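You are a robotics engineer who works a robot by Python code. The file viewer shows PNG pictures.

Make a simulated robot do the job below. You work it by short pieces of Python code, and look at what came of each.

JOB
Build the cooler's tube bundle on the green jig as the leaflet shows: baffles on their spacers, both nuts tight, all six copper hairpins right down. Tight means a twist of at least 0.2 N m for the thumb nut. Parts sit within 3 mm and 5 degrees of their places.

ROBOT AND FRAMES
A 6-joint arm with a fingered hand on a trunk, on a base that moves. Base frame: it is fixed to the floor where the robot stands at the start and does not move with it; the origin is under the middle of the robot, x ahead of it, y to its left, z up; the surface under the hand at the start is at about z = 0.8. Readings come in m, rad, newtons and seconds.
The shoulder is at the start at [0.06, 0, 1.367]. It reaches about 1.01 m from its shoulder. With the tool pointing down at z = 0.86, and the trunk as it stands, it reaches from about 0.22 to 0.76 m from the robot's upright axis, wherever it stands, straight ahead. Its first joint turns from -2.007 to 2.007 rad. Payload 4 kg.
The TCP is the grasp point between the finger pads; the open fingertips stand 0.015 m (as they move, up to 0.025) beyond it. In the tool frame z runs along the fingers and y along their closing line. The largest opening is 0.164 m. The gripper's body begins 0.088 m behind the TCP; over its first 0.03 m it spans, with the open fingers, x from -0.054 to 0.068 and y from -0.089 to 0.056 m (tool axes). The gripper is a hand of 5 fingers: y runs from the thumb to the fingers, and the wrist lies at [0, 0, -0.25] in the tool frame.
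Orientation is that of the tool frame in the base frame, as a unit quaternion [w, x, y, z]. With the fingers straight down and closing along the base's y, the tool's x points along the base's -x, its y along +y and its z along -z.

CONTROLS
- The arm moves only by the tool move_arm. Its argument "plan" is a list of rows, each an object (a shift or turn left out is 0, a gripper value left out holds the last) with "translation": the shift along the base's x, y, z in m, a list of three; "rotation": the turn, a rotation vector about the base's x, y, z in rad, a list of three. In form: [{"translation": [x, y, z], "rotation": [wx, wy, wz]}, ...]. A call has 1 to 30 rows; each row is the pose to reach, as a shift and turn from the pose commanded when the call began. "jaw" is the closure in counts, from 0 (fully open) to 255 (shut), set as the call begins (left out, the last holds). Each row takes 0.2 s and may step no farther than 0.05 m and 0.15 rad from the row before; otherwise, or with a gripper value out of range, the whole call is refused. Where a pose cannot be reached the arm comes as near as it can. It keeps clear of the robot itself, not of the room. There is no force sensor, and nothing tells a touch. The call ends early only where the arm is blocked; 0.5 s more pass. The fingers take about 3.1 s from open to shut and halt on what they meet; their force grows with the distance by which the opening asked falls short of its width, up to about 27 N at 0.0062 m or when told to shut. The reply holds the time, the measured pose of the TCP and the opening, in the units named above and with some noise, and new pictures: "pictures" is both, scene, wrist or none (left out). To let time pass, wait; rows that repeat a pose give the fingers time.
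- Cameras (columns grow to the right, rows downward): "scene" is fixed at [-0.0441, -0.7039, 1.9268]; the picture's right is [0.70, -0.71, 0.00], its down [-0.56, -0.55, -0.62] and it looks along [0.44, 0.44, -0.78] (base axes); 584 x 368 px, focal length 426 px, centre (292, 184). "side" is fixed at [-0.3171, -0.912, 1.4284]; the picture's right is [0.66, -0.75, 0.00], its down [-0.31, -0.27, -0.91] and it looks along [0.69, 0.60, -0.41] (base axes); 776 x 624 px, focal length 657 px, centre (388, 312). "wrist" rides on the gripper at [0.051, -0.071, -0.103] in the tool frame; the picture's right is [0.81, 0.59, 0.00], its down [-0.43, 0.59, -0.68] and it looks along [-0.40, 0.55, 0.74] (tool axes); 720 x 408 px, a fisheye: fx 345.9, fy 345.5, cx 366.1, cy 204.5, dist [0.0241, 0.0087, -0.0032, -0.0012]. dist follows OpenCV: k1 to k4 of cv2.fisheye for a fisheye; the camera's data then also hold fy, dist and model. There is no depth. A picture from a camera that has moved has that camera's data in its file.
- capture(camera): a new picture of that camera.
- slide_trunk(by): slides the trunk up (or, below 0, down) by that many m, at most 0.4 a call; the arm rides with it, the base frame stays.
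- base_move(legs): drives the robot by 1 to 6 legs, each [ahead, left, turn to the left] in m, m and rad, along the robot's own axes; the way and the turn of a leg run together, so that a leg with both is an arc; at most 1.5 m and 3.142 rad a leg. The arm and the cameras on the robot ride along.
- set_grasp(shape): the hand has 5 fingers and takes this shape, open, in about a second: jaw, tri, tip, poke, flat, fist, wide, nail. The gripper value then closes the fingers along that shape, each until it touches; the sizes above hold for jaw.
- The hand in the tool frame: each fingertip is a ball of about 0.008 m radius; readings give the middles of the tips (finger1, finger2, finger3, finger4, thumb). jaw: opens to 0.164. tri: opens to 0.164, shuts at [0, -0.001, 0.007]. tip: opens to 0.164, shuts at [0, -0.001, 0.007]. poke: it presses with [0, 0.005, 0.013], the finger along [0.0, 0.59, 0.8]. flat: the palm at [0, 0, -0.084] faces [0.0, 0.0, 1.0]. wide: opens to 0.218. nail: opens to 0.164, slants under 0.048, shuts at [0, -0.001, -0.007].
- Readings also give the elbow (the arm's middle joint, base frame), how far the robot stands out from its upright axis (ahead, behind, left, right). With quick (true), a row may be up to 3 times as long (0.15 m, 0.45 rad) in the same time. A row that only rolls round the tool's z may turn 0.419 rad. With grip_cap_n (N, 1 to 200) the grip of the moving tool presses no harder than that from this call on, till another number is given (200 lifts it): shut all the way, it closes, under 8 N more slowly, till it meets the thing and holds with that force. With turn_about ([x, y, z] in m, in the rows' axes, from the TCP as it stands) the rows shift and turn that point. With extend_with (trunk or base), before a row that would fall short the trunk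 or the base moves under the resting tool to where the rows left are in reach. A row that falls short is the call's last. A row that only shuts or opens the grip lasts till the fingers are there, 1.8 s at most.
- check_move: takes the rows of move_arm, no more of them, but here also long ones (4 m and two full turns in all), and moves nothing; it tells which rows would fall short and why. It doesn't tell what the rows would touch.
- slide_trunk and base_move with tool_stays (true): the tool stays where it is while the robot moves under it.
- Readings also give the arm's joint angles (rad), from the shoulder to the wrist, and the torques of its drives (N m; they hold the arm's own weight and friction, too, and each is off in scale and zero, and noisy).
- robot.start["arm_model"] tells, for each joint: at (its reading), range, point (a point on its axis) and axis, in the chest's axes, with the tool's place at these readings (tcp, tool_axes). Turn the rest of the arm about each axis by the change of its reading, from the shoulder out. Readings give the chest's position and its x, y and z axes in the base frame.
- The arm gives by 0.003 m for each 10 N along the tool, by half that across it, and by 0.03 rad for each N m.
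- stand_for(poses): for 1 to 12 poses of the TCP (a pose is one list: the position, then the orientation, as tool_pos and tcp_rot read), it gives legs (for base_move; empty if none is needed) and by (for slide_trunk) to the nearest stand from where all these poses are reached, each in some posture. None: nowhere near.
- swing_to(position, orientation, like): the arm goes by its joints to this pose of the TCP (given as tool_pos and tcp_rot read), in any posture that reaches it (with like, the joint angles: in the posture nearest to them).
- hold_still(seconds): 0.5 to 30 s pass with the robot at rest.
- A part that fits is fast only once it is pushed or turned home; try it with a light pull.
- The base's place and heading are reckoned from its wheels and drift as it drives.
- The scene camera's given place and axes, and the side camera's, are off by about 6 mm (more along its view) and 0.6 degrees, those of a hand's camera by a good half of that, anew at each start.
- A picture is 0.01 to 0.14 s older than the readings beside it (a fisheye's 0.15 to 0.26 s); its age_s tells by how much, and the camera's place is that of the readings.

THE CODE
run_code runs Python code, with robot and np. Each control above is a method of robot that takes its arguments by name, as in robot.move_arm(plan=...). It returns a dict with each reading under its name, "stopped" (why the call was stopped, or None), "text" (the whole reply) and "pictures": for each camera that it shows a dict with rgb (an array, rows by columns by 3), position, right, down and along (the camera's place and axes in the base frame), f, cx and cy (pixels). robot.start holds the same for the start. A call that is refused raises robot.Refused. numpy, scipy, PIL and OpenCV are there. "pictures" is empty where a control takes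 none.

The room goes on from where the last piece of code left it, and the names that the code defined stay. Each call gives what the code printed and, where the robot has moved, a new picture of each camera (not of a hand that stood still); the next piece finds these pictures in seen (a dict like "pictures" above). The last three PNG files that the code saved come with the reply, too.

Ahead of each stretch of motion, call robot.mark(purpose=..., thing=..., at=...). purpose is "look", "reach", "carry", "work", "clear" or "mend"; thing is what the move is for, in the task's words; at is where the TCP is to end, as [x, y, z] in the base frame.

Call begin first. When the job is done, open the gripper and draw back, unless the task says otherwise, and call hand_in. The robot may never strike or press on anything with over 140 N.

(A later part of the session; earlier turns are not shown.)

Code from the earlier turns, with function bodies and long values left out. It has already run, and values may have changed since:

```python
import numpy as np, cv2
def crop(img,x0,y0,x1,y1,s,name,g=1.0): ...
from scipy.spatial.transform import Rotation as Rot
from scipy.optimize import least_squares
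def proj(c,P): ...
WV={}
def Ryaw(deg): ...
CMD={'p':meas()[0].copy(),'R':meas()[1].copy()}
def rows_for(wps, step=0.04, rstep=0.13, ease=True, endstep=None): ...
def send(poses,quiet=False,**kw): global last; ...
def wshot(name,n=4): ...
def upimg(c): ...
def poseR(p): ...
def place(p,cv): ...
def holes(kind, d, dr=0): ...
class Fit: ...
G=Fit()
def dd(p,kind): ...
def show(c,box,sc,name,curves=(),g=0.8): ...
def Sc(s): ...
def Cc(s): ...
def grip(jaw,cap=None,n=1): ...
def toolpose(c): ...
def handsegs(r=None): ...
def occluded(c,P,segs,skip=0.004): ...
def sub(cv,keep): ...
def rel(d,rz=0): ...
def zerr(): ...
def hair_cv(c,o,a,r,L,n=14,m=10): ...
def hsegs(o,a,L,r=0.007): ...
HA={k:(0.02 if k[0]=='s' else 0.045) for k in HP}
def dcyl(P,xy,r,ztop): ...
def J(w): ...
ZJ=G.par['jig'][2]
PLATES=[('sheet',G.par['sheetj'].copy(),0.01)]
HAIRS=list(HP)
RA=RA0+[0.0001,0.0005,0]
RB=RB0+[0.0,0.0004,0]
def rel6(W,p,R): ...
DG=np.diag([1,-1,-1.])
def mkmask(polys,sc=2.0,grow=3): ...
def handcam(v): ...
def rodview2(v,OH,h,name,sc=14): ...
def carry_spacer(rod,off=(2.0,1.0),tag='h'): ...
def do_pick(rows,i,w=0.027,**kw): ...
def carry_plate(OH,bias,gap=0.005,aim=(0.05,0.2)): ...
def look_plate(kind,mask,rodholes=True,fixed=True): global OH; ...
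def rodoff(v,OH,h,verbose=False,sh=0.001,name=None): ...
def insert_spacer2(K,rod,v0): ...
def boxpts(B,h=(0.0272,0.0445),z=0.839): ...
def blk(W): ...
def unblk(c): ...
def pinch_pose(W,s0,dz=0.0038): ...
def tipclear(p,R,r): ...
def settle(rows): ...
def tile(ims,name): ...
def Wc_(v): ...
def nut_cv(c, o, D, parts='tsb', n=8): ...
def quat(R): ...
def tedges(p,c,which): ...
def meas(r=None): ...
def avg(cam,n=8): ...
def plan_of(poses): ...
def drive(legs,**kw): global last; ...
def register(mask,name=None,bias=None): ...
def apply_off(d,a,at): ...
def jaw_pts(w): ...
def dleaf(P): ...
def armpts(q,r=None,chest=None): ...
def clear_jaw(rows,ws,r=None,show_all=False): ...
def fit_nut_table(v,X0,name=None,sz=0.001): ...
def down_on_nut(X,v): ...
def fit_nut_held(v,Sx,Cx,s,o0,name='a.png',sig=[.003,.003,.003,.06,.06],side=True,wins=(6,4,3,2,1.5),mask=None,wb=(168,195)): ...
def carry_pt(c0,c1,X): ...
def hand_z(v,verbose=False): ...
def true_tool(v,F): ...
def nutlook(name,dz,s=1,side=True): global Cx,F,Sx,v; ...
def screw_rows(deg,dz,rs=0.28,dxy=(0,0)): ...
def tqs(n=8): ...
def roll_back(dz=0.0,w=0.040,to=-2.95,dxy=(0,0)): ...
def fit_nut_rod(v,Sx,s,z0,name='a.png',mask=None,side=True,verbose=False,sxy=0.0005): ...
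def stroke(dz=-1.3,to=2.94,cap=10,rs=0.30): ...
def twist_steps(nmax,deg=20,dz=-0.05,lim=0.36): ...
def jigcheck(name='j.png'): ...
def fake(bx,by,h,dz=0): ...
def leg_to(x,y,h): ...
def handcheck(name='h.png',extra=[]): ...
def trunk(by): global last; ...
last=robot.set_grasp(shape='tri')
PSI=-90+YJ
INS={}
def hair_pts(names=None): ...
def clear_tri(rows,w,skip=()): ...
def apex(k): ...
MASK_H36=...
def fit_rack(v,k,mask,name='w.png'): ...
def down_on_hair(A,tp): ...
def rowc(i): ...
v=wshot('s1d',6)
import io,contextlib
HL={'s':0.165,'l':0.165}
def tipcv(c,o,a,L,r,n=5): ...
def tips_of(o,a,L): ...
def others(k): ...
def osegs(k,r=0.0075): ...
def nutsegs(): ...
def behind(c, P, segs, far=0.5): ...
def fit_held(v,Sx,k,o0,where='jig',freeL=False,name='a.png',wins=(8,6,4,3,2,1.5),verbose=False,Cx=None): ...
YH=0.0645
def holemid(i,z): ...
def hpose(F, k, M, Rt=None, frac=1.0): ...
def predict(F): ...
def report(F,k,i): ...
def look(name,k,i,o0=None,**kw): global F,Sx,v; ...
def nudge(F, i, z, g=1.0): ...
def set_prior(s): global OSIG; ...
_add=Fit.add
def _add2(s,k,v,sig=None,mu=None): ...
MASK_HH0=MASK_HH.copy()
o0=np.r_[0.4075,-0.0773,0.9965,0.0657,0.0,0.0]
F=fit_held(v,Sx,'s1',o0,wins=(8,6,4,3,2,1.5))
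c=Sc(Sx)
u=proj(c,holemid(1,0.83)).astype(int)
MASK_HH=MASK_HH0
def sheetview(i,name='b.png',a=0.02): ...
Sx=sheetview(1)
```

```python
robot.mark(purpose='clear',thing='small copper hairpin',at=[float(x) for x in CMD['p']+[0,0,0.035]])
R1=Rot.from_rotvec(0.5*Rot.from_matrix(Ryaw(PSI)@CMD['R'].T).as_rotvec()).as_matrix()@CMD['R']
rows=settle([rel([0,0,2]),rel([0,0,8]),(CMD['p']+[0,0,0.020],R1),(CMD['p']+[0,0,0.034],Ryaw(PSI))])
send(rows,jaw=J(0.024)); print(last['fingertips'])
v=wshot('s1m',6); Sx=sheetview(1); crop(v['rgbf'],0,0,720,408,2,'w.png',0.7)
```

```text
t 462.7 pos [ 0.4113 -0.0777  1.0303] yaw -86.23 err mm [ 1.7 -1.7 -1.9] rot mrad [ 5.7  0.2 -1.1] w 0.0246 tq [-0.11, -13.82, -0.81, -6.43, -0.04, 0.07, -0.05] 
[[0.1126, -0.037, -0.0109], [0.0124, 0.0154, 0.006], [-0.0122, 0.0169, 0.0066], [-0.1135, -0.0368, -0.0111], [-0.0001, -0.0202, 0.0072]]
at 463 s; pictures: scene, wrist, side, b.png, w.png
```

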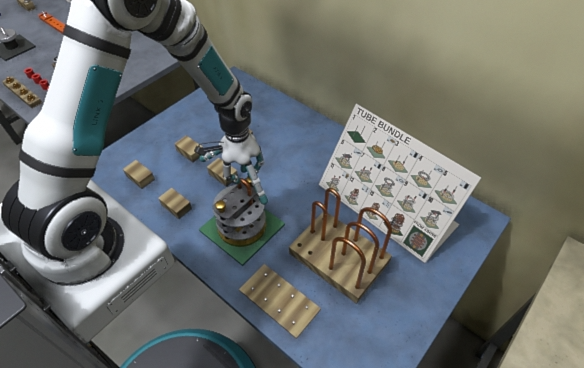

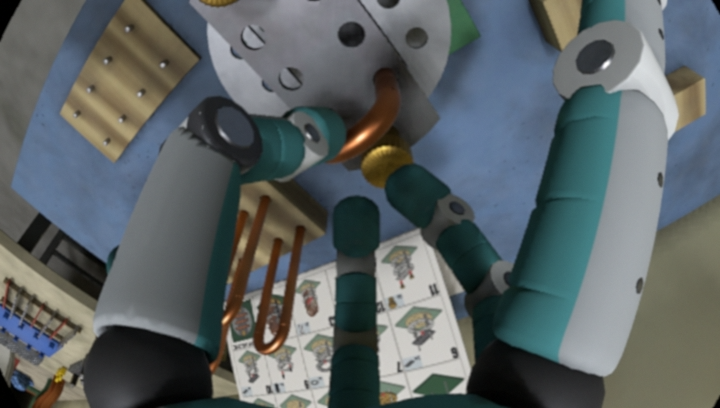

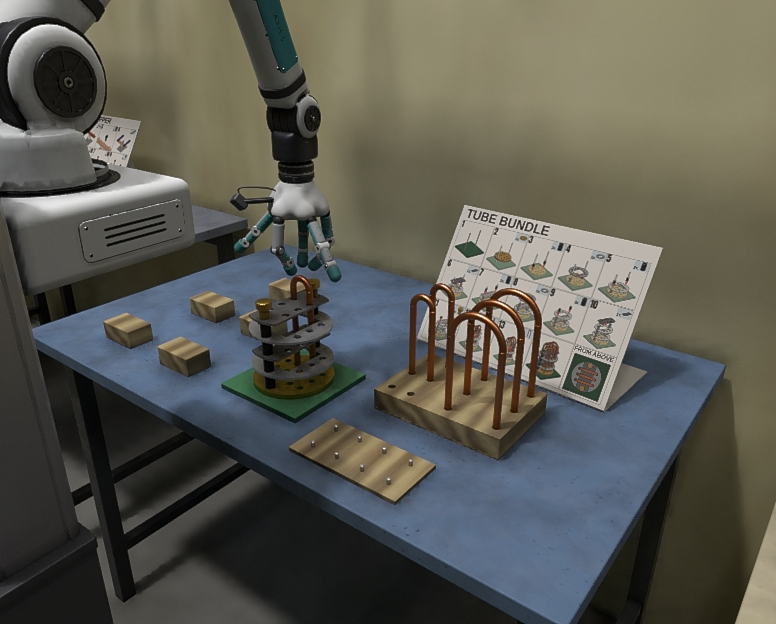

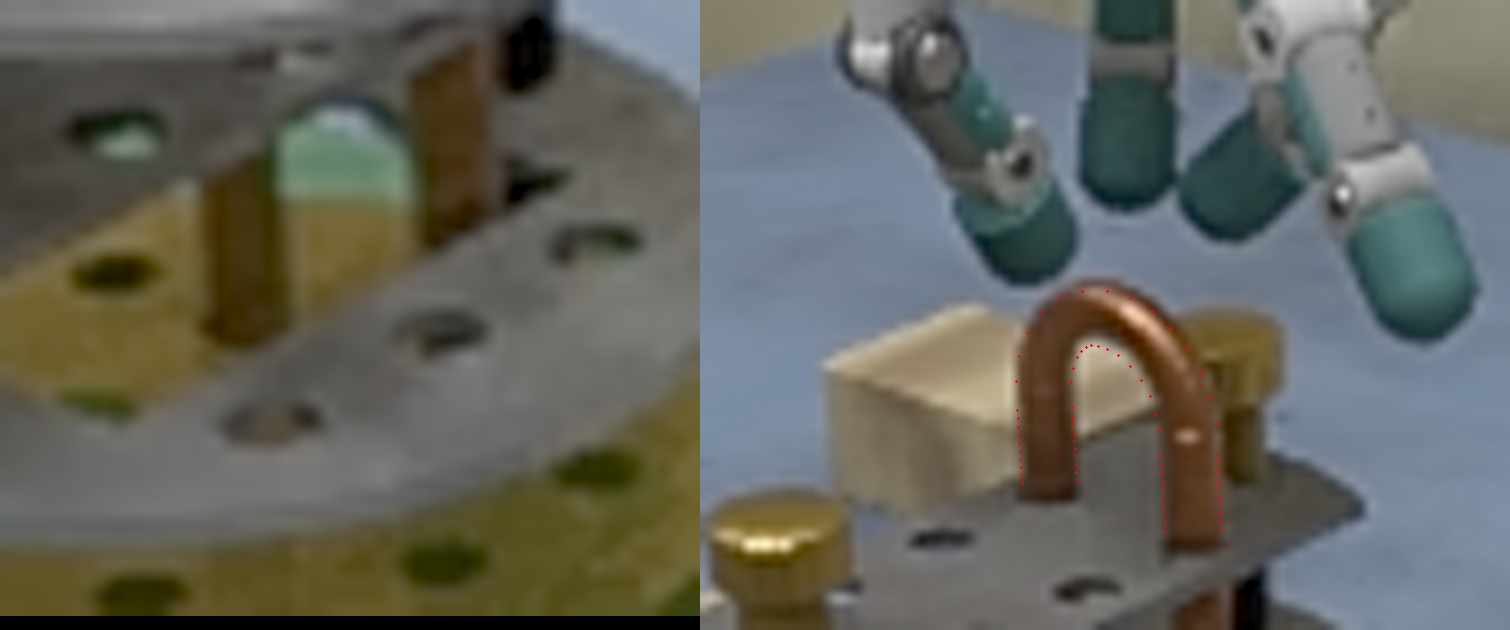

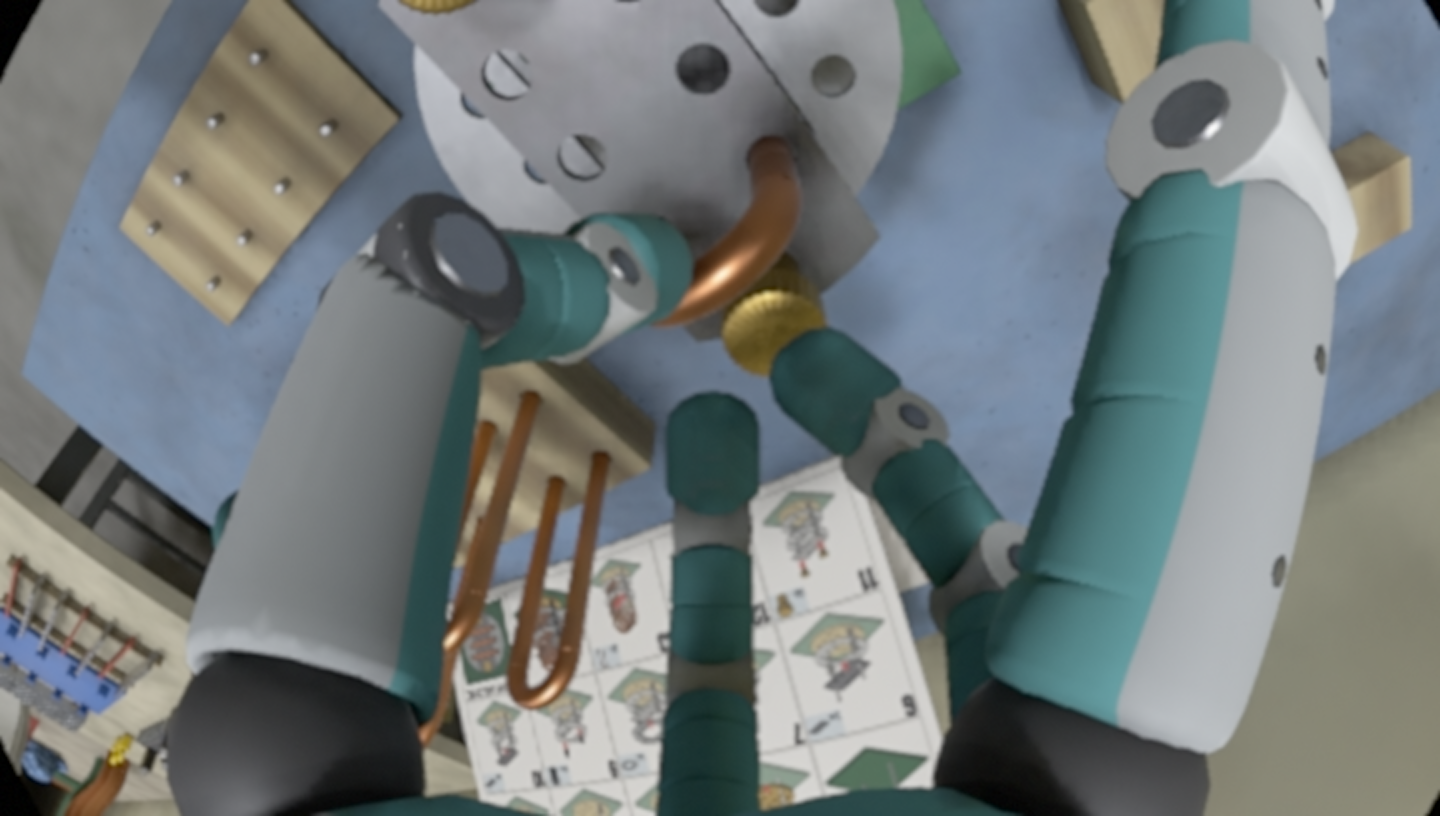

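```python
def fit_ins(keys,rows_,Sx=None,Cx=None,name='a.png',hand=True):
    Sx=Sx or avg('side',16); Cx=Cx or avg('scene',16); upimg(Sx); upimg(Cx); cs=Sc(Sx); cc=Cc(Cx); F=Fit(); F.add('hr',[0.0055],0.0002)
    O={k:(INS[k] if k in INS else np.r_[holemid(i,ZJ+0.1705),YH,0,0]) for k,i in zip(keys,rows_)}
    for k,i in zip(keys,rows_):
        F.add(k,O[k],[.0008,.0008,.004,.01,.004,.004],mu=np.r_[holemid(i,ZJ+0.1705),YH,0,0])
        oth=sum([hsegs(O[j] if j in O else INS[j],HA[j],0.03,0.0075) for j in set(list(O)+list(INS)) if j!=k],[])
        for nm,c in (('s',cs),('c',cc)):
            P=hair_cv(c,O[k],HA[k],0.0055,0.019,18,4)[0]; keep=~occluded(c,P,oth+nutsegs()+(handsegs() if hand else []),skip=0.004)&~behind(c,P,oth)&~occluded(c,P,hsegs(O[k],HA[k],0.02,0.0045),skip=0.012)
            if keep.sum()>3: F.item(k+nm,lambda p,c=c:c,lambda p,c,k=k,keep=keep:sub(hair_cv(c,p[k],HA[k],p['hr'][0],0.019,18,4),keep),1.0 if nm=='s' else 0.5)
    F.solve((3,2,1.5),thr=4)
    ims=[]
    for c,sc,hw in ((cs,9,48),(cc,14,31)):
        u=proj(c,holemid(0,0.985)).astype(int); ims.append(show(c,(u[0]-hw,u[1]-hw,u[0]+hw,u[1]+hw),sc,None,[hair_cv(c,F.par[k],HA[k],0.0055,0.019,18,4)[0] for k in keys],0.7))
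    tile(ims,name); return F
HAIRS.remove('s1') if 's1' in HAIRS else None
print(HAIRS)
Fi=fit_ins(['s1'],[1])
```

```text
['s2', 's3', 'l1', 'l2', 'l3']
s1s:49/49,0.13 s1c:30/33,0.34
hr [5.6] +- [0.11]
s1 [407.16 -77.7  980.65  64.08   0.2    0.36] +- [0.51 0.6  0.42 7.46 3.97 3.89]
at 463 s; pictures: a.png
```

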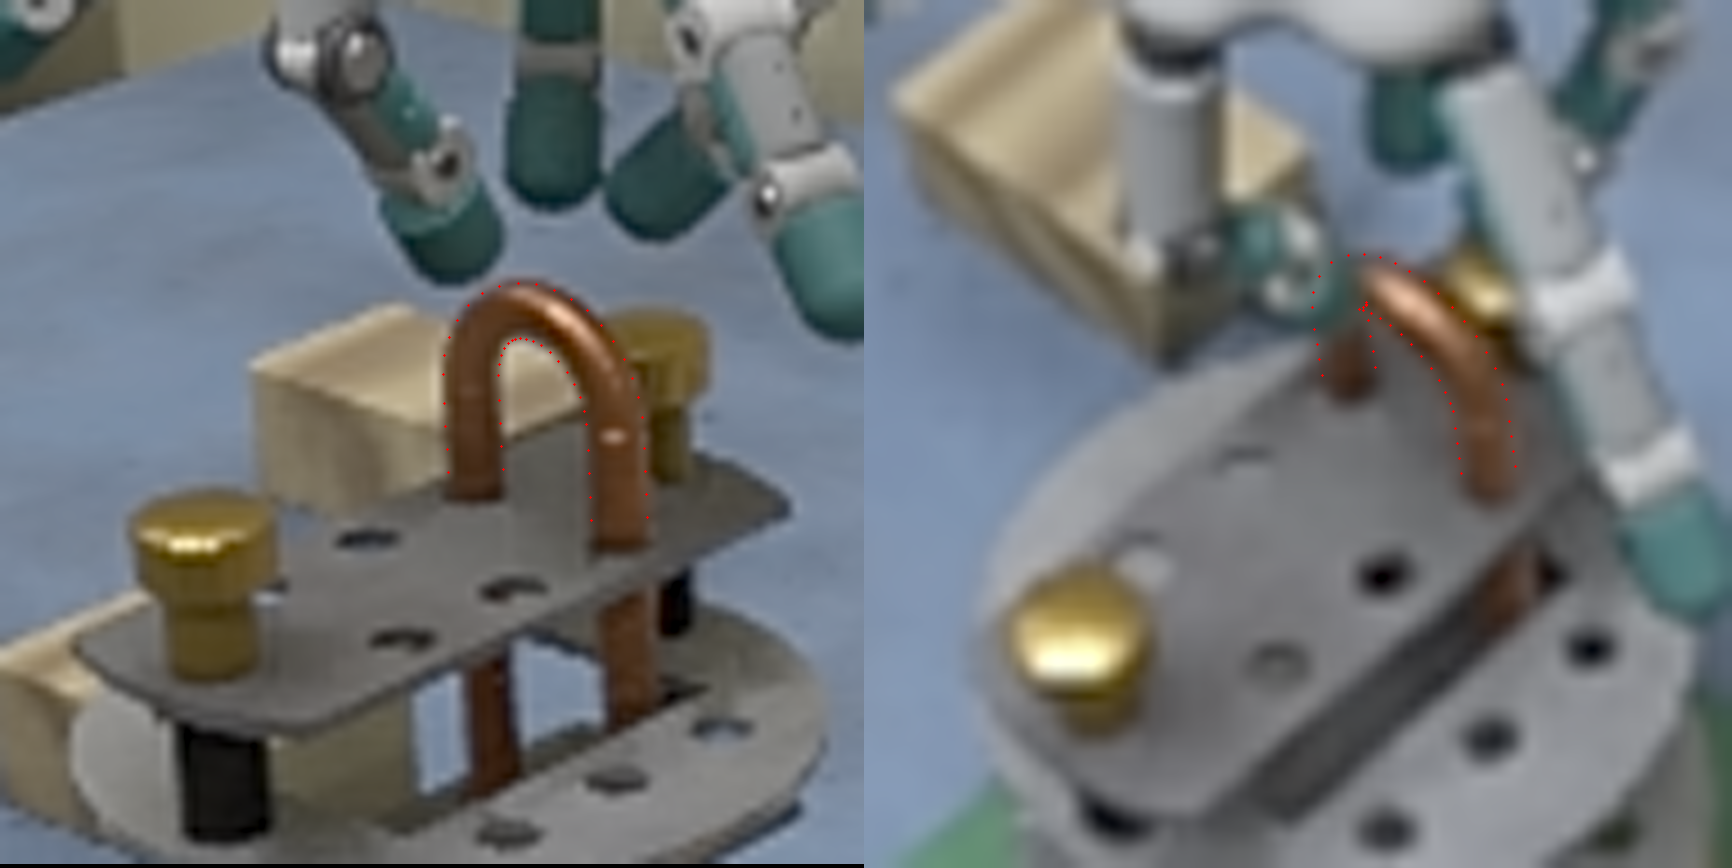

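```python
INS['s1']=Fi.par['s1'].copy()
tpn=np.r_[holemid(1,0)[:2]+[0.0008,0],0]   # true TCP wanted
off=np.array([-0.0005,-0.0021,-0.001])     # true - cmd near the jig
P=tpn-off; P[2]=1.0145
robot.mark(purpose='work',thing='small copper hairpin',at=[float(x) for x in P])
R=CMD['R']; rows=settle([(P+[0,0,0.015],R),(P+[0,0,0.011],R),(P+[0,0,0.007],R),(P+[0,0,0.0035],R),(P,R)])
send(rows,jaw=255); print(last['fingertips'],zerr())
Sx=sheetview(1)
```

```text
t 464.6 pos [ 0.4092 -0.0773  1.0188] yaw -86.30 err mm [ 0.8 -1.8  4.3] rot mrad [ 8.5  0.3 -2.5] w 0.0002 tq [0.55, -9.75, -0.22, -3.7, -0.08, -0.03, -0.03] 
[[0.1068, -0.0359, -0.0061], [0.007, 0.0092, 0.0073], [-0.0064, 0.009, 0.007], [-0.1068, -0.0352, -0.0071], [0.0005, -0.0054, 0.0058]] 4.2999999999999705
at 465 s; pictures: scene, wrist, side, b.png
```

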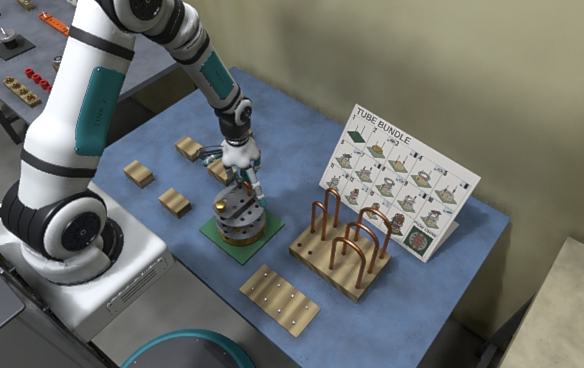

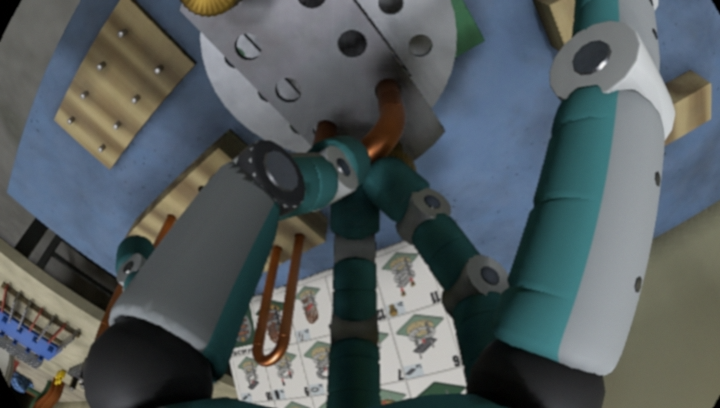

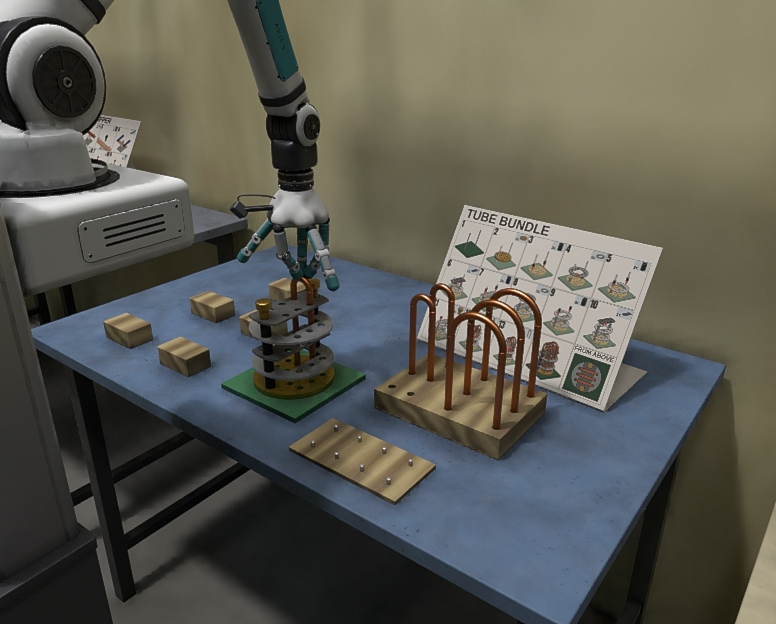

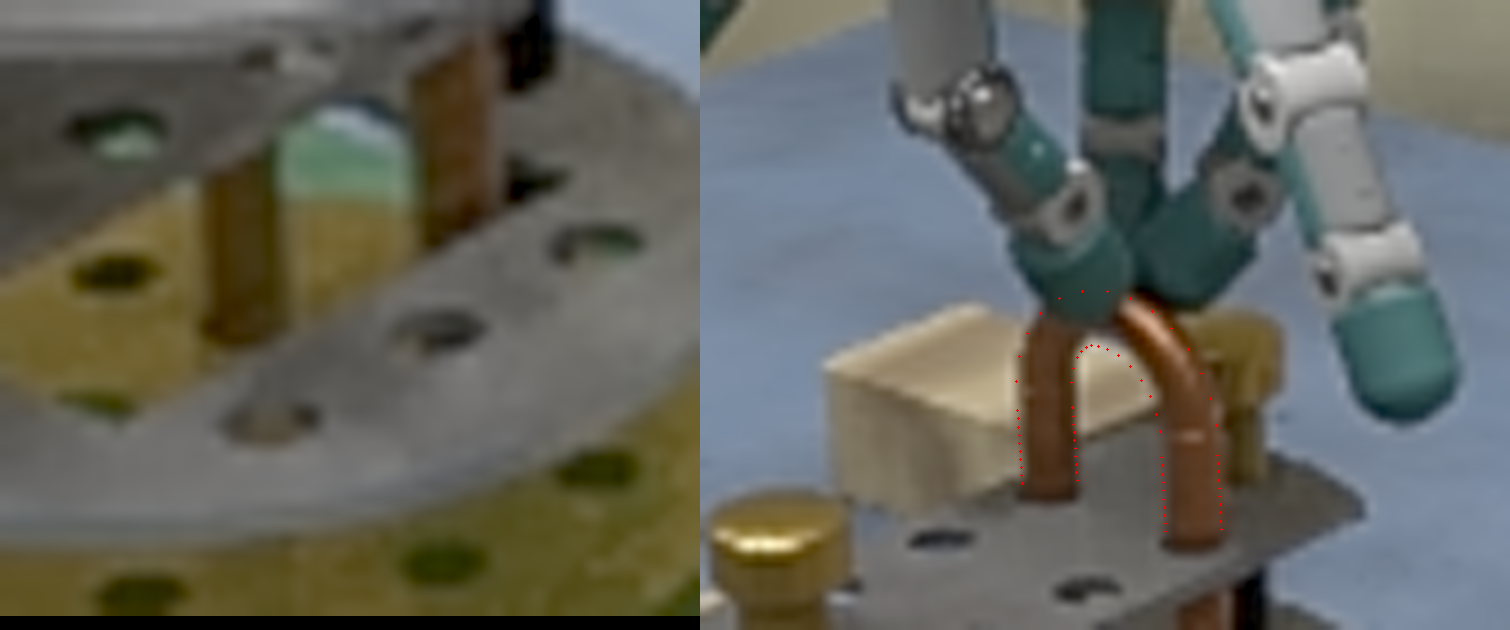

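```python
HL['s']=HL['l']=0.1698
GOFF=np.array([0.0004,-0.0014,0.0073]); RACKOFF=np.array([0.0003,-0.003,-0.0015])
def to_rack(k,first=(),zc=None):
    A=apex(k); H=A-Ryaw(PSI)@GOFF-RACKOFF+[0,0,0.030]; zc=zc or max(H[2]+0.018,CMD['p'][2]+0.02)
    p0=CMD['p']; d=H-p0; d[2]=0; u=d/np.linalg.norm(d)
    wps=list(first)+[(np.r_[(p0+u*0.012)[:2],zc-0.004],Ryaw(PSI),0.018),(np.r_[(p0+u*0.05)[:2],zc],Ryaw(PSI)),(np.r_[(H-u*0.012)[:2],zc],Ryaw(PSI)),(H,Ryaw(PSI),0.014)]
    rows=settle(rows_for(wps,step=0.034,rstep=0.1)); print(len(rows))
    b=clear_tri(rows[2:],0.036); clear_tri([(H+RACKOFF-[0,0,0.030],Ryaw(PSI))],0.036,skip=(k,))
    return rows,A
rows,A1=to_rack('s2')
robot.mark(purpose='reach',thing='small copper hairpin',at=[float(A1[0]),float(A1[1]),1.0])
send(rows,jaw=J(0.036)); print(last['fingertips'])
v=wshot('s2a',6); F,A,tp,tR=fit_rack(v,'s2',MASK_H36)
```

```text
13
{'leaf': (228.4, 10), 'stack': (75.1, 0), 'nuts': (44.7, 0), 'hair': (24.0, 10)}
{'leaf': (212.9, 0), 'stack': (62.5, 0), 'nuts': (79.7, 0), 'hair': (8.9, 0)}
t 468.0 pos [ 0.5001 -0.2822  1.0314] yaw -86.31 err mm [-1.  -2.1 -0.6] rot mrad [ 6.9  4.5 -2.5] w 0.035 tq [-0.11, -16.09, -0.62, -8.3, -0.05, 0.18, -0.05] 
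[[0.1129, -0.036, -0.0111], [0.0153, 0.0206, 0.0073], [-0.015, 0.0205, 0.0056], [-0.1135, -0.0363, -0.0107], [-0.0001, -0.0264, 0.0066]]
s2:47/66,0.28 s3:32/61,0.23 l1:28/51,0.36 l2:5/66,0.18 l3:54/67,0.27
n [-0.03 -0.12 -5.6  -1.3  -0.3  -1.12] +- [2.45 2.05 2.15 0.51 0.57 0.56]
hr [5.56] +- [0.04]
apex [ 0.5004 -0.2825  0.9932] apex-tool [ -0.37   0.06 -37.8 ] true-cmd [-0.45 -2.5  -0.99] hair yaw 3.8454314248453083 tilt [ 1.7639 -1.9607] tool yaw -85.9701425502093 axis [  -5.3038    7.8439 -999.9552]
at 468 s; pictures: scene, wrist, side, w.png
```

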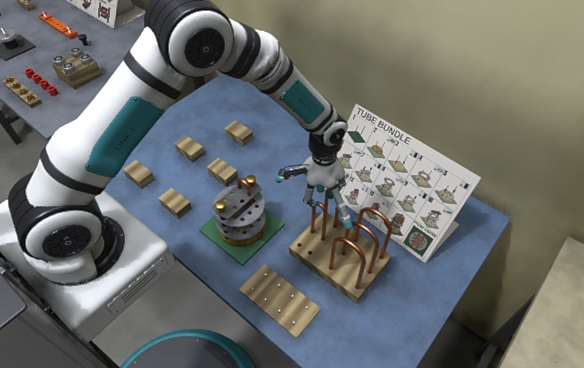

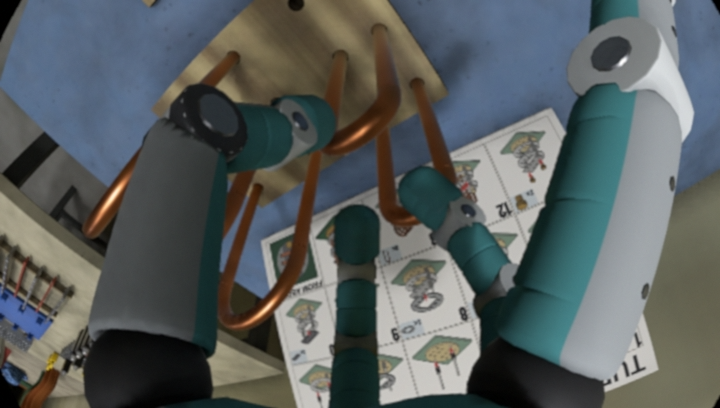

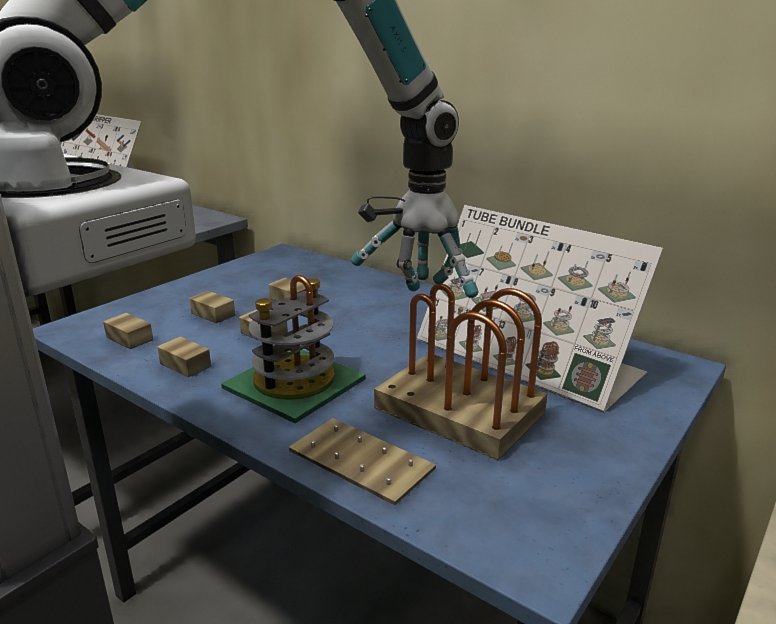

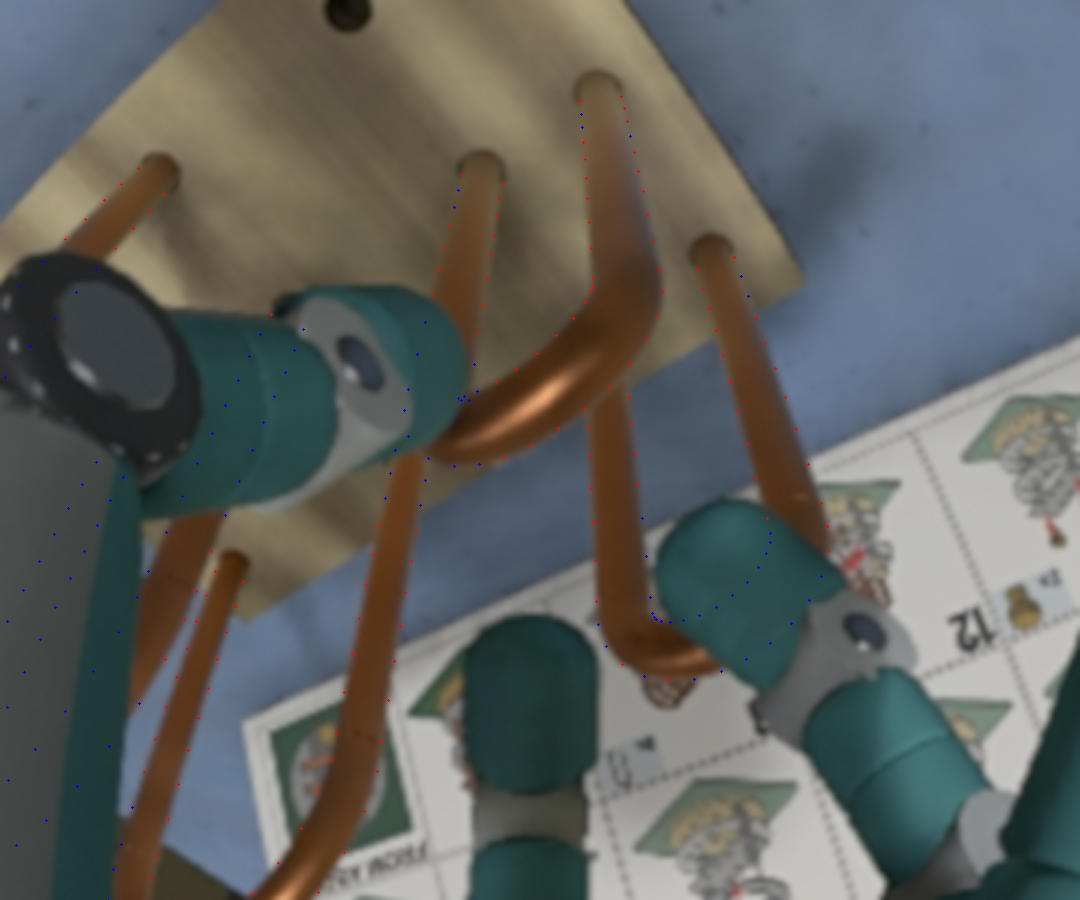

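```python
down_on_hair(A,tp)
v=wshot('s2b',6); F,A,tp,tR=fit_rack(v,'s2',MASK_H36,name=None); a_t=tR.T@(A-tp); print('apex in tool',a_t*1e3)
if np.abs(a_t-GOFF).max()<0.0015:
    grip(255,cap=12)
    v=wshot('s2c',6); Sx=avg('side',12); set_prior(0.01)
    F=fit_held(v,Sx,'s2',G.par['s2']+np.array([0.001,0,0.002,0,0,0]),'rack')
```

```text
t 469.3 pos [ 0.5029 -0.2812  1.0001] yaw -86.31 err mm [ 0.6 -0.9 -1.4] rot mrad [ 6.9  4.5 -2.5] w 0.035 tq [0.27, -16.88, -0.8, -7.98, -0.07, 0.07, -0.03] 
s2:46/66,0.26 s3:34/59,0.25 l1:25/44,0.23 l2:4/66,0.43 l3:47/62,0.28
n [ 0.66  2.05 -3.08 -0.57  0.17 -1.36] +- [2.4  2.05 2.16 0.47 0.49 0.47]
hr [5.65] +- [0.04]
apex [ 0.5004 -0.2824  0.9932] apex-tool [-1.68 -1.04 -7.82] true-cmd [-0.11 -1.11 -0.51] hair yaw 3.889665744793636 tilt [ 0.3934 -1.0728] tool yaw -85.9685717011882 axis [  -3.8721    8.1633 -999.9592]
apex in tool [-0.9861 -1.7219  7.8162]
t 471.0 pos [ 0.5032 -0.282   1.0004] yaw -86.30 err mm [ 1.  -1.7 -1.1] rot mrad [ 7.   1.6 -2.5] w 0.0098 tq [-0.36, -16.99, -0.41, -7.72, 0.09, 0.14, -0.05] 
tips [[0.1038, -0.0338, -0.0033], [0.0067, 0.0099, 0.0076], [-0.0068, 0.0108, 0.0062], [-0.1041, -0.034, -0.0041], [0.0, -0.0122, 0.0058]] radii [0.1092 0.012  0.0128 0.1095 0.0122]
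s3:30/57,0.29 l1:44/47,0.28 l2:2/66,0.62 l3:22/61,0.99 hw:49/73,0.27 hs:38/40,0.13
o [ 501.79 -282.3   973.22   80.89    0.38    3.8 ] +- [0.37 0.29 0.63 6.31 2.28 3.15]
apex in tool [-1.02 -0.58  7.03] tips in tool [[16.9, -0.8, 197.0], [-23.1, -0.3, 196.6]] true-cmd [ 0.18 -1.06 -1.27] axis [  -4.8   11.2 -999.9]
at 471 s; pictures: scene, wrist, side, a.png
```

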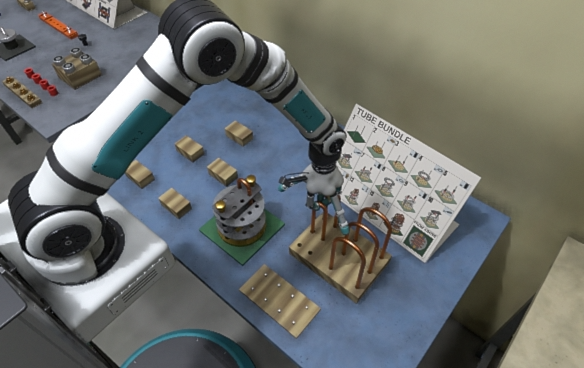

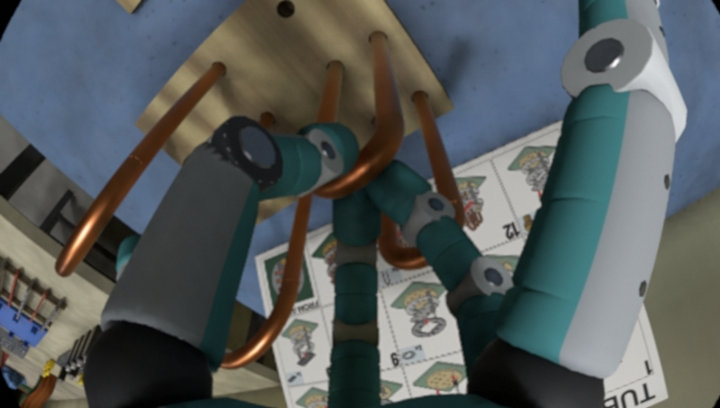

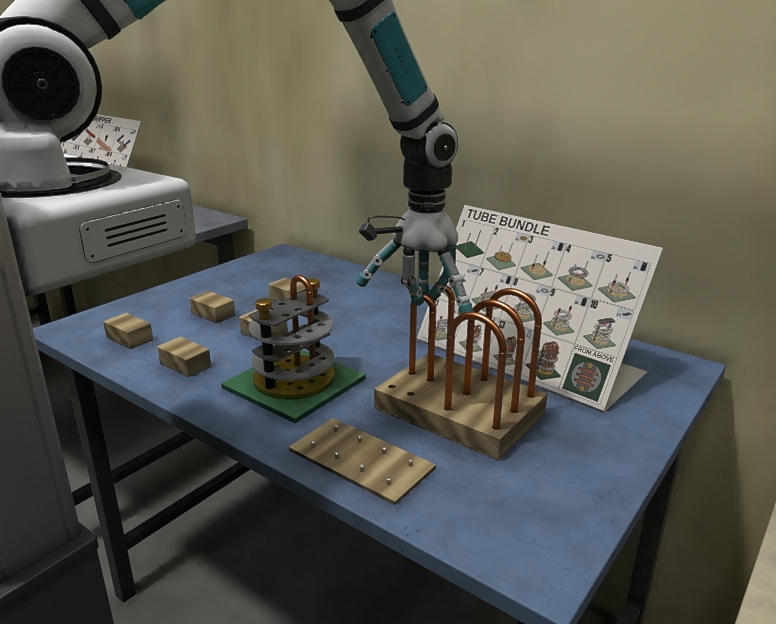

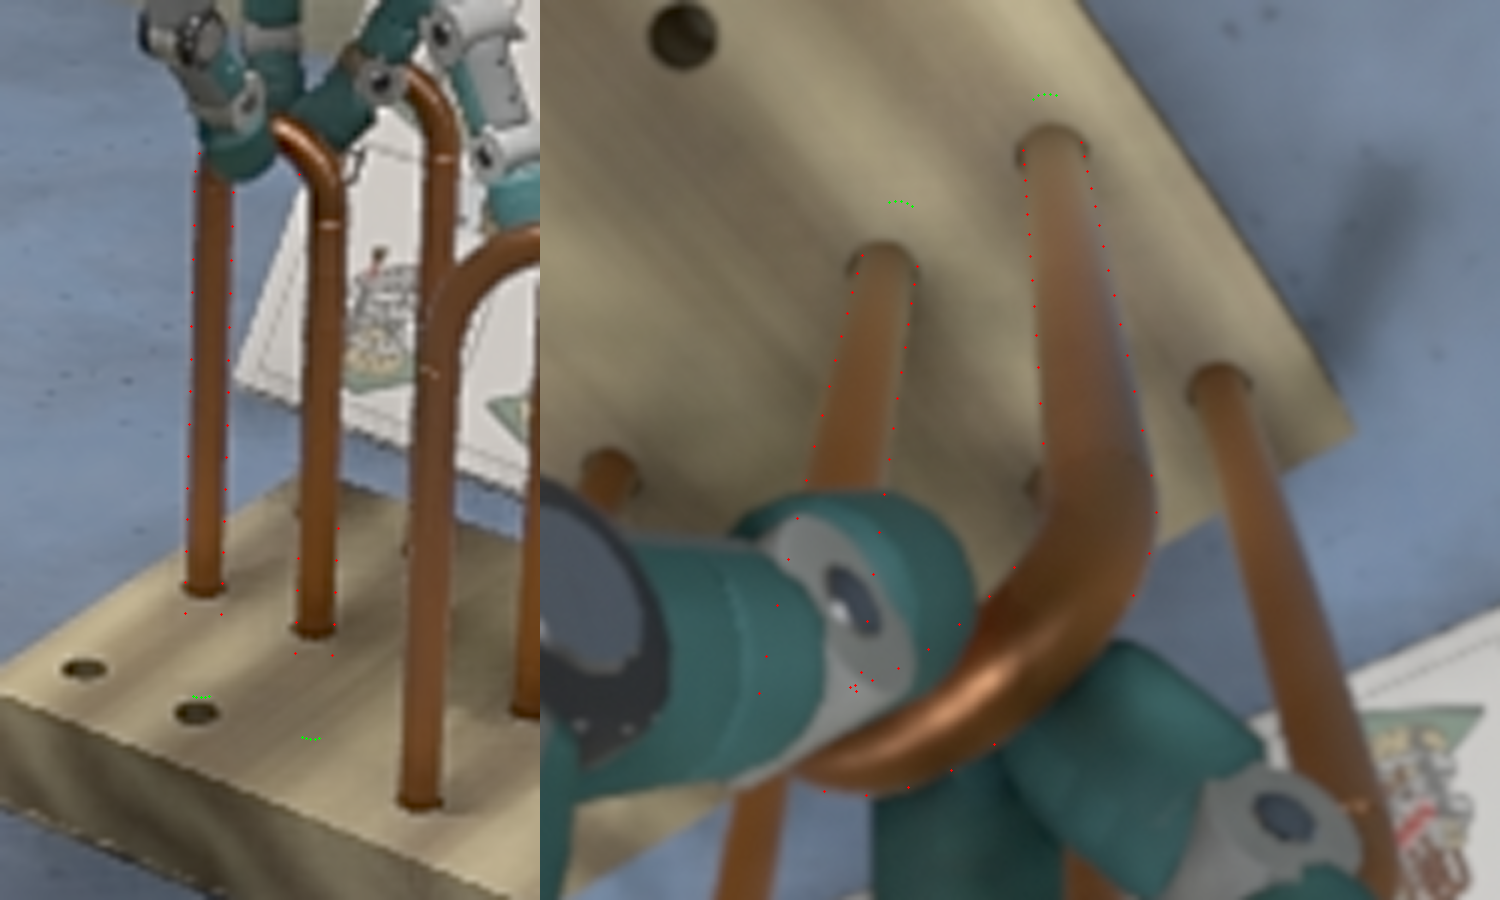

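```python
F.cmd=(CMD['p'].copy(),CMD['R'].copy())
robot.mark(purpose='carry',thing='small copper hairpin',at=[float(rowc(0)[0]),float(rowc(0)[1]),1.007])
send(settle(rows_for([rel([0,0,26])+(0.011,)]))); print(last['fingertips'])
o0=predict(F); v=wshot('s2d',6); Sx=avg('side',12); F=fit_held(v,Sx,'s2',o0,'rack',name=None); F.cmd=(CMD['p'].copy(),CMD['R'].copy())
```

```text
t 472.6 pos [ 0.5018 -0.2804  1.0262] yaw -86.30 err mm [-0.5 -0.1 -1.3] rot mrad [ 7.   1.6 -2.5] w 0.0091 tq [-0.24, -16.65, -0.58, -8.73, -0.05, 0.08, -0.03] 
[[0.0892, -0.0286, 0.0049], [0.0067, 0.0099, 0.0076], [-0.0068, 0.0108, 0.0062], [-0.0891, -0.0288, 0.0049], [-0.0005, -0.0122, 0.0072]]
s3:26/53,0.42 l1:42/50,0.21 l2:4/66,0.48 l3:12/57,1.04 hw:55/76,0.24 hs:43/44,0.15 ts:7/10,0.60
o [ 501.45 -283.34  995.38   78.88   -0.44   10.91] +- [0.36 0.3  0.58 5.92 2.15 2.83]
apex in tool [-1.21  0.03  8.45] tips in tool [[17.4, -2.0, 198.4], [-22.6, -1.5, 198.1]] true-cmd [-0.65 -1.91 -3.69] axis [   -2.1     7.7 -1000. ]
at 473 s; pictures: scene, wrist, side
```

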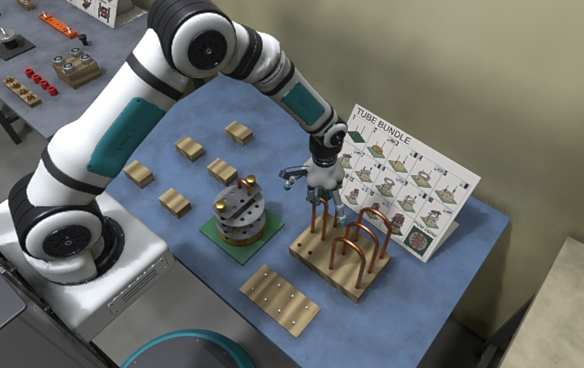

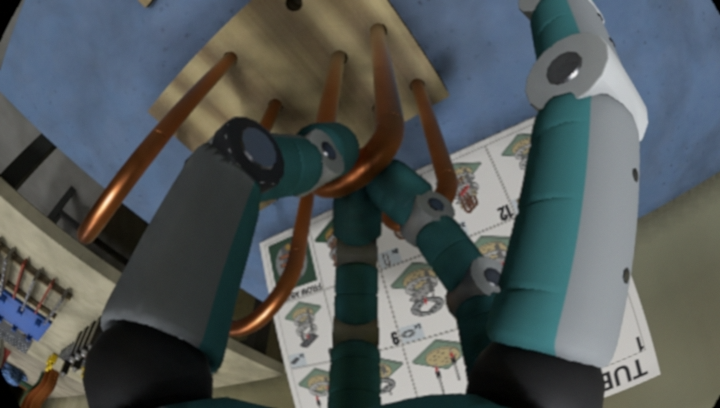

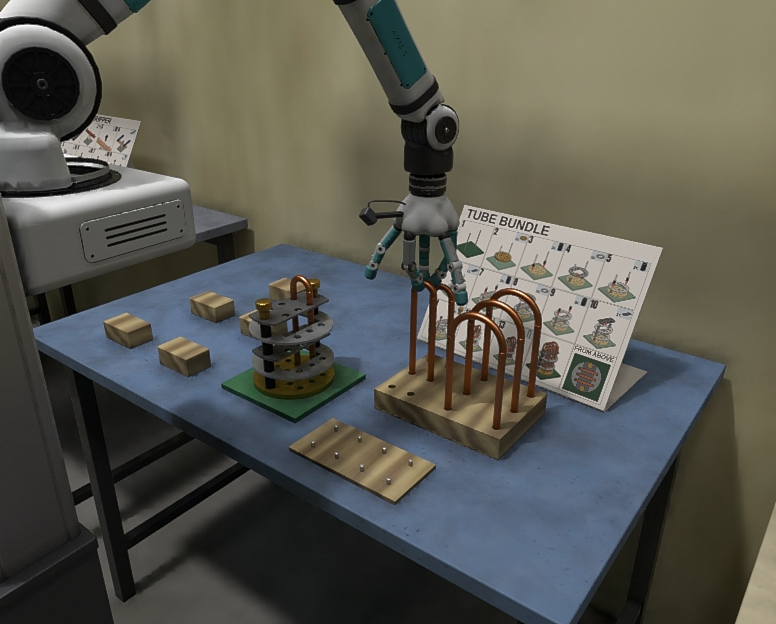

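```python
def fit_inhand(v,k,o0=None):
    # hairpin pose in the tool frame from the wrist picture alone
    c=handcam(v); c['mask']=MASK_HH; a=HA[k]; Fh=Fit()
    o0=np.array([0,0,-0.006-a,np.pi/2,0,0]) if o0 is None else o0
    _add(Fh,'o',o0,[.002,.002,.003,.02,.02,.02])
    P=hair_cv(c,o0,a,0.0056,0.12,20,10)[0]; keep=~occluded(c,P,hsegs(o0,a,0.12,0.0045),skip=0.012)
    Fh.item('h',lambda p:c,lambda p,c:sub(hair_cv(c,p['o'],a,0.0056,0.12,20,10),keep))
    with contextlib.redirect_stdout(io.StringIO()) as buf: Fh.solve((8,6,4,3,2,1.5),thr=3)
    o=Fh.par['o']; A=DG@(o[:3]+poseR(o)@np.array([0,0,a])); print(buf.getvalue().splitlines()[0],'apex in tool',np.round(A*1e3,2),np.round(o[3:]*1e3,1)); return o
for n in ('s2b','s2c','s2d'): fit_inhand(WV[n],'s2',np.array([-0.001,0.001,-0.027,np.pi/2,0,0]))
for n in ('s1c','s1d','s1e','s1k'): fit_inhand(WV[n],'s1',np.array([0.0005,0.001,-0.022,np.pi/2,0,0]))
tile([show(WV[n],(290,110,430,230),4,None,[],0.7) for n in ('s2c','s2d','s1d')],'a.png')
```

```text
h:48/77,0.24 apex in tool [-0.8  -1.69  7.73] [1575.5   -9.6   14.8]
h:50/77,0.21 apex in tool [-0.63 -0.99  6.01] [1588.7   -6.6   17.9]
h:51/77,0.26 apex in tool [-0.84 -0.96  6.36] [1584.     0.     9.6]
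h:42/78,0.18 apex in tool [ 0.63 -0.02  2.37] [1590.6   -7.2   19. ]
h:48/78,0.52 apex in tool [ 0.31 -0.28  2.55] [1582.5  -13.8   -4.2]
h:46/78,0.18 apex in tool [ 0.73 -1.26  1.44] [1596.3  -27.5   -3.1]
h:33/78,0.28 apex in tool [ 2.34 -2.42 -0.51] [1555.9   25.7    3.6]
at 473 s; pictures: a.png
```

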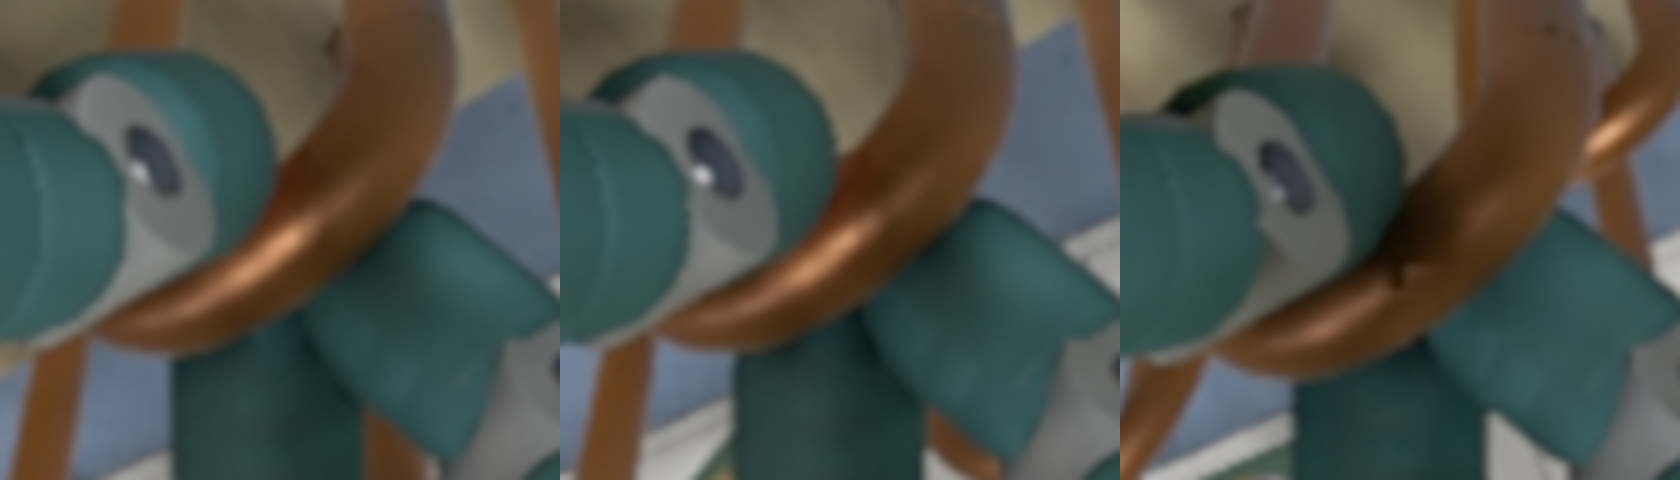

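```python
def held_from_hand(v,k,oh):
    # build F (pose, tool, cmd) from the in-hand fit and the current reading
    global F
    tp,tR=toolpose(v); Rh=tR@DG; R=Rh@poseR(oh); P=tp+Rh@oh[:3]
    R2=R if abs(np.arctan2(R[1,0],R[0,0])-YH)<1.5 else R@np.diag([-1,-1,1])
    s=least_squares(lambda x:Rot.from_matrix(poseR(np.r_[P,x])@R2.T).as_rotvec(),[YH,0,0])
    F.par['o']=np.r_[P,s.x]; F.par['L']=np.array([HL[k[0]]]); F.tool=(tp,tR); F.cmd=(CMD['p'].copy(),CMD['R'].copy()); print(F.par['o'])
def pinclear(rows,k,skip=2):
    # least distance of the carried hairpin to the others, the nuts and the stack
    o=F.par['o']; tp,tR=F.tool; S=hsegs(o,HA[k],HL[k[0]],0.0055); P0=np.array([a+(b-a)*s for a,b,_ in S for s in np.linspace(0,1,max(2,int(np.linalg.norm(b-a)/0.008)))])
    SS=[s for h in others(k) for s in hsegs(G.par[h],HA[h],0.134,0.0055)]+[s for h in INS for s in hsegs(INS[h],HA[h],0.06,0.0055)]
    H=np.array([a+(b-a)*s for a,b,_ in SS for s in np.linspace(0,1,max(2,int(np.linalg.norm(b-a)/0.004)))]); best={}
    fine=[(rows[j][0]*(1-t)+rows[j+1][0]*t,rows[j+1][1]) for j in range(len(rows)-1) for t in (0,0.33,0.67)]+[rows[-1]]
    for j,(p,R) in enumerate(fine):
        P=(P0-tp)@(R@F.cmd[1].T).T+tp+(p-F.cmd[0])
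        ds={'hair':np.linalg.norm(P[:,None]-H[None],axis=2).min()-0.011,'nuts':min(dcyl(P,X[:2],0.0134,0.987).min() for X in (RA,RB))-0.0055,'stack':dcyl(P,G.par['jig'][:2],0.075,0.9566).min(),'leaf':dleaf(P).min()}
        for n,d in ds.items():
            if n not in best or d<best[n][0]: best[n]=(d,j//3)
    print('pin',{n:(float(round(d*1e3,1)),j) for n,(d,j) in best.items()})
oh=fit_inhand(WV['s2d'],'s2',np.array([-0.001,0.001,-0.027,np.pi/2,0,0])); held_from_hand(WV['s2d'],'s2',oh)
F.par['o'][4:]=[0.0,0.0]
M0=tips_of(F.par['o'],0.02,HL['s']).mean(0); print(M0)
R0c=F.cmd[1]
wps=[(CMD['p']+[0,0,0.03],R0c,0.014),(CMD['p']+[-0.012,0.008,0.075],R0c),hpose(F,'s2',np.array([0.40,-0.225,0.982])),hpose(F,'s2',holemid(0,0.986)+[0.005,-0.07,0]),hpose(F,'s2',holemid(0,0.98)+[0.001,-0.012,0]),hpose(F,'s2',holemid(0,0.970))+(0.015,)]
rows=settle(rows_for(wps,step=0.034)); print(len(rows)); pinclear(rows,'s2'); print(robot.check_move(plan=plan_of(rows))['text'][:60])
```

```text
h:51/77,0.26 apex in tool [-0.84 -0.96  6.36] [1584.     0.     9.6]
[ 0.5013 -0.2828  0.999   0.078  -0.0007  0.0006]
[ 0.5013 -0.2828  0.8292]
16
pin {'hair': (18.8, 10), 'nuts': (40.9, 11), 'stack': (13.4, 15), 'leaf': (171.7, 0)}
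every row is in reach
fingertips at the last pose, as now be
at 473 s; pictures: scene, wrist, side
```

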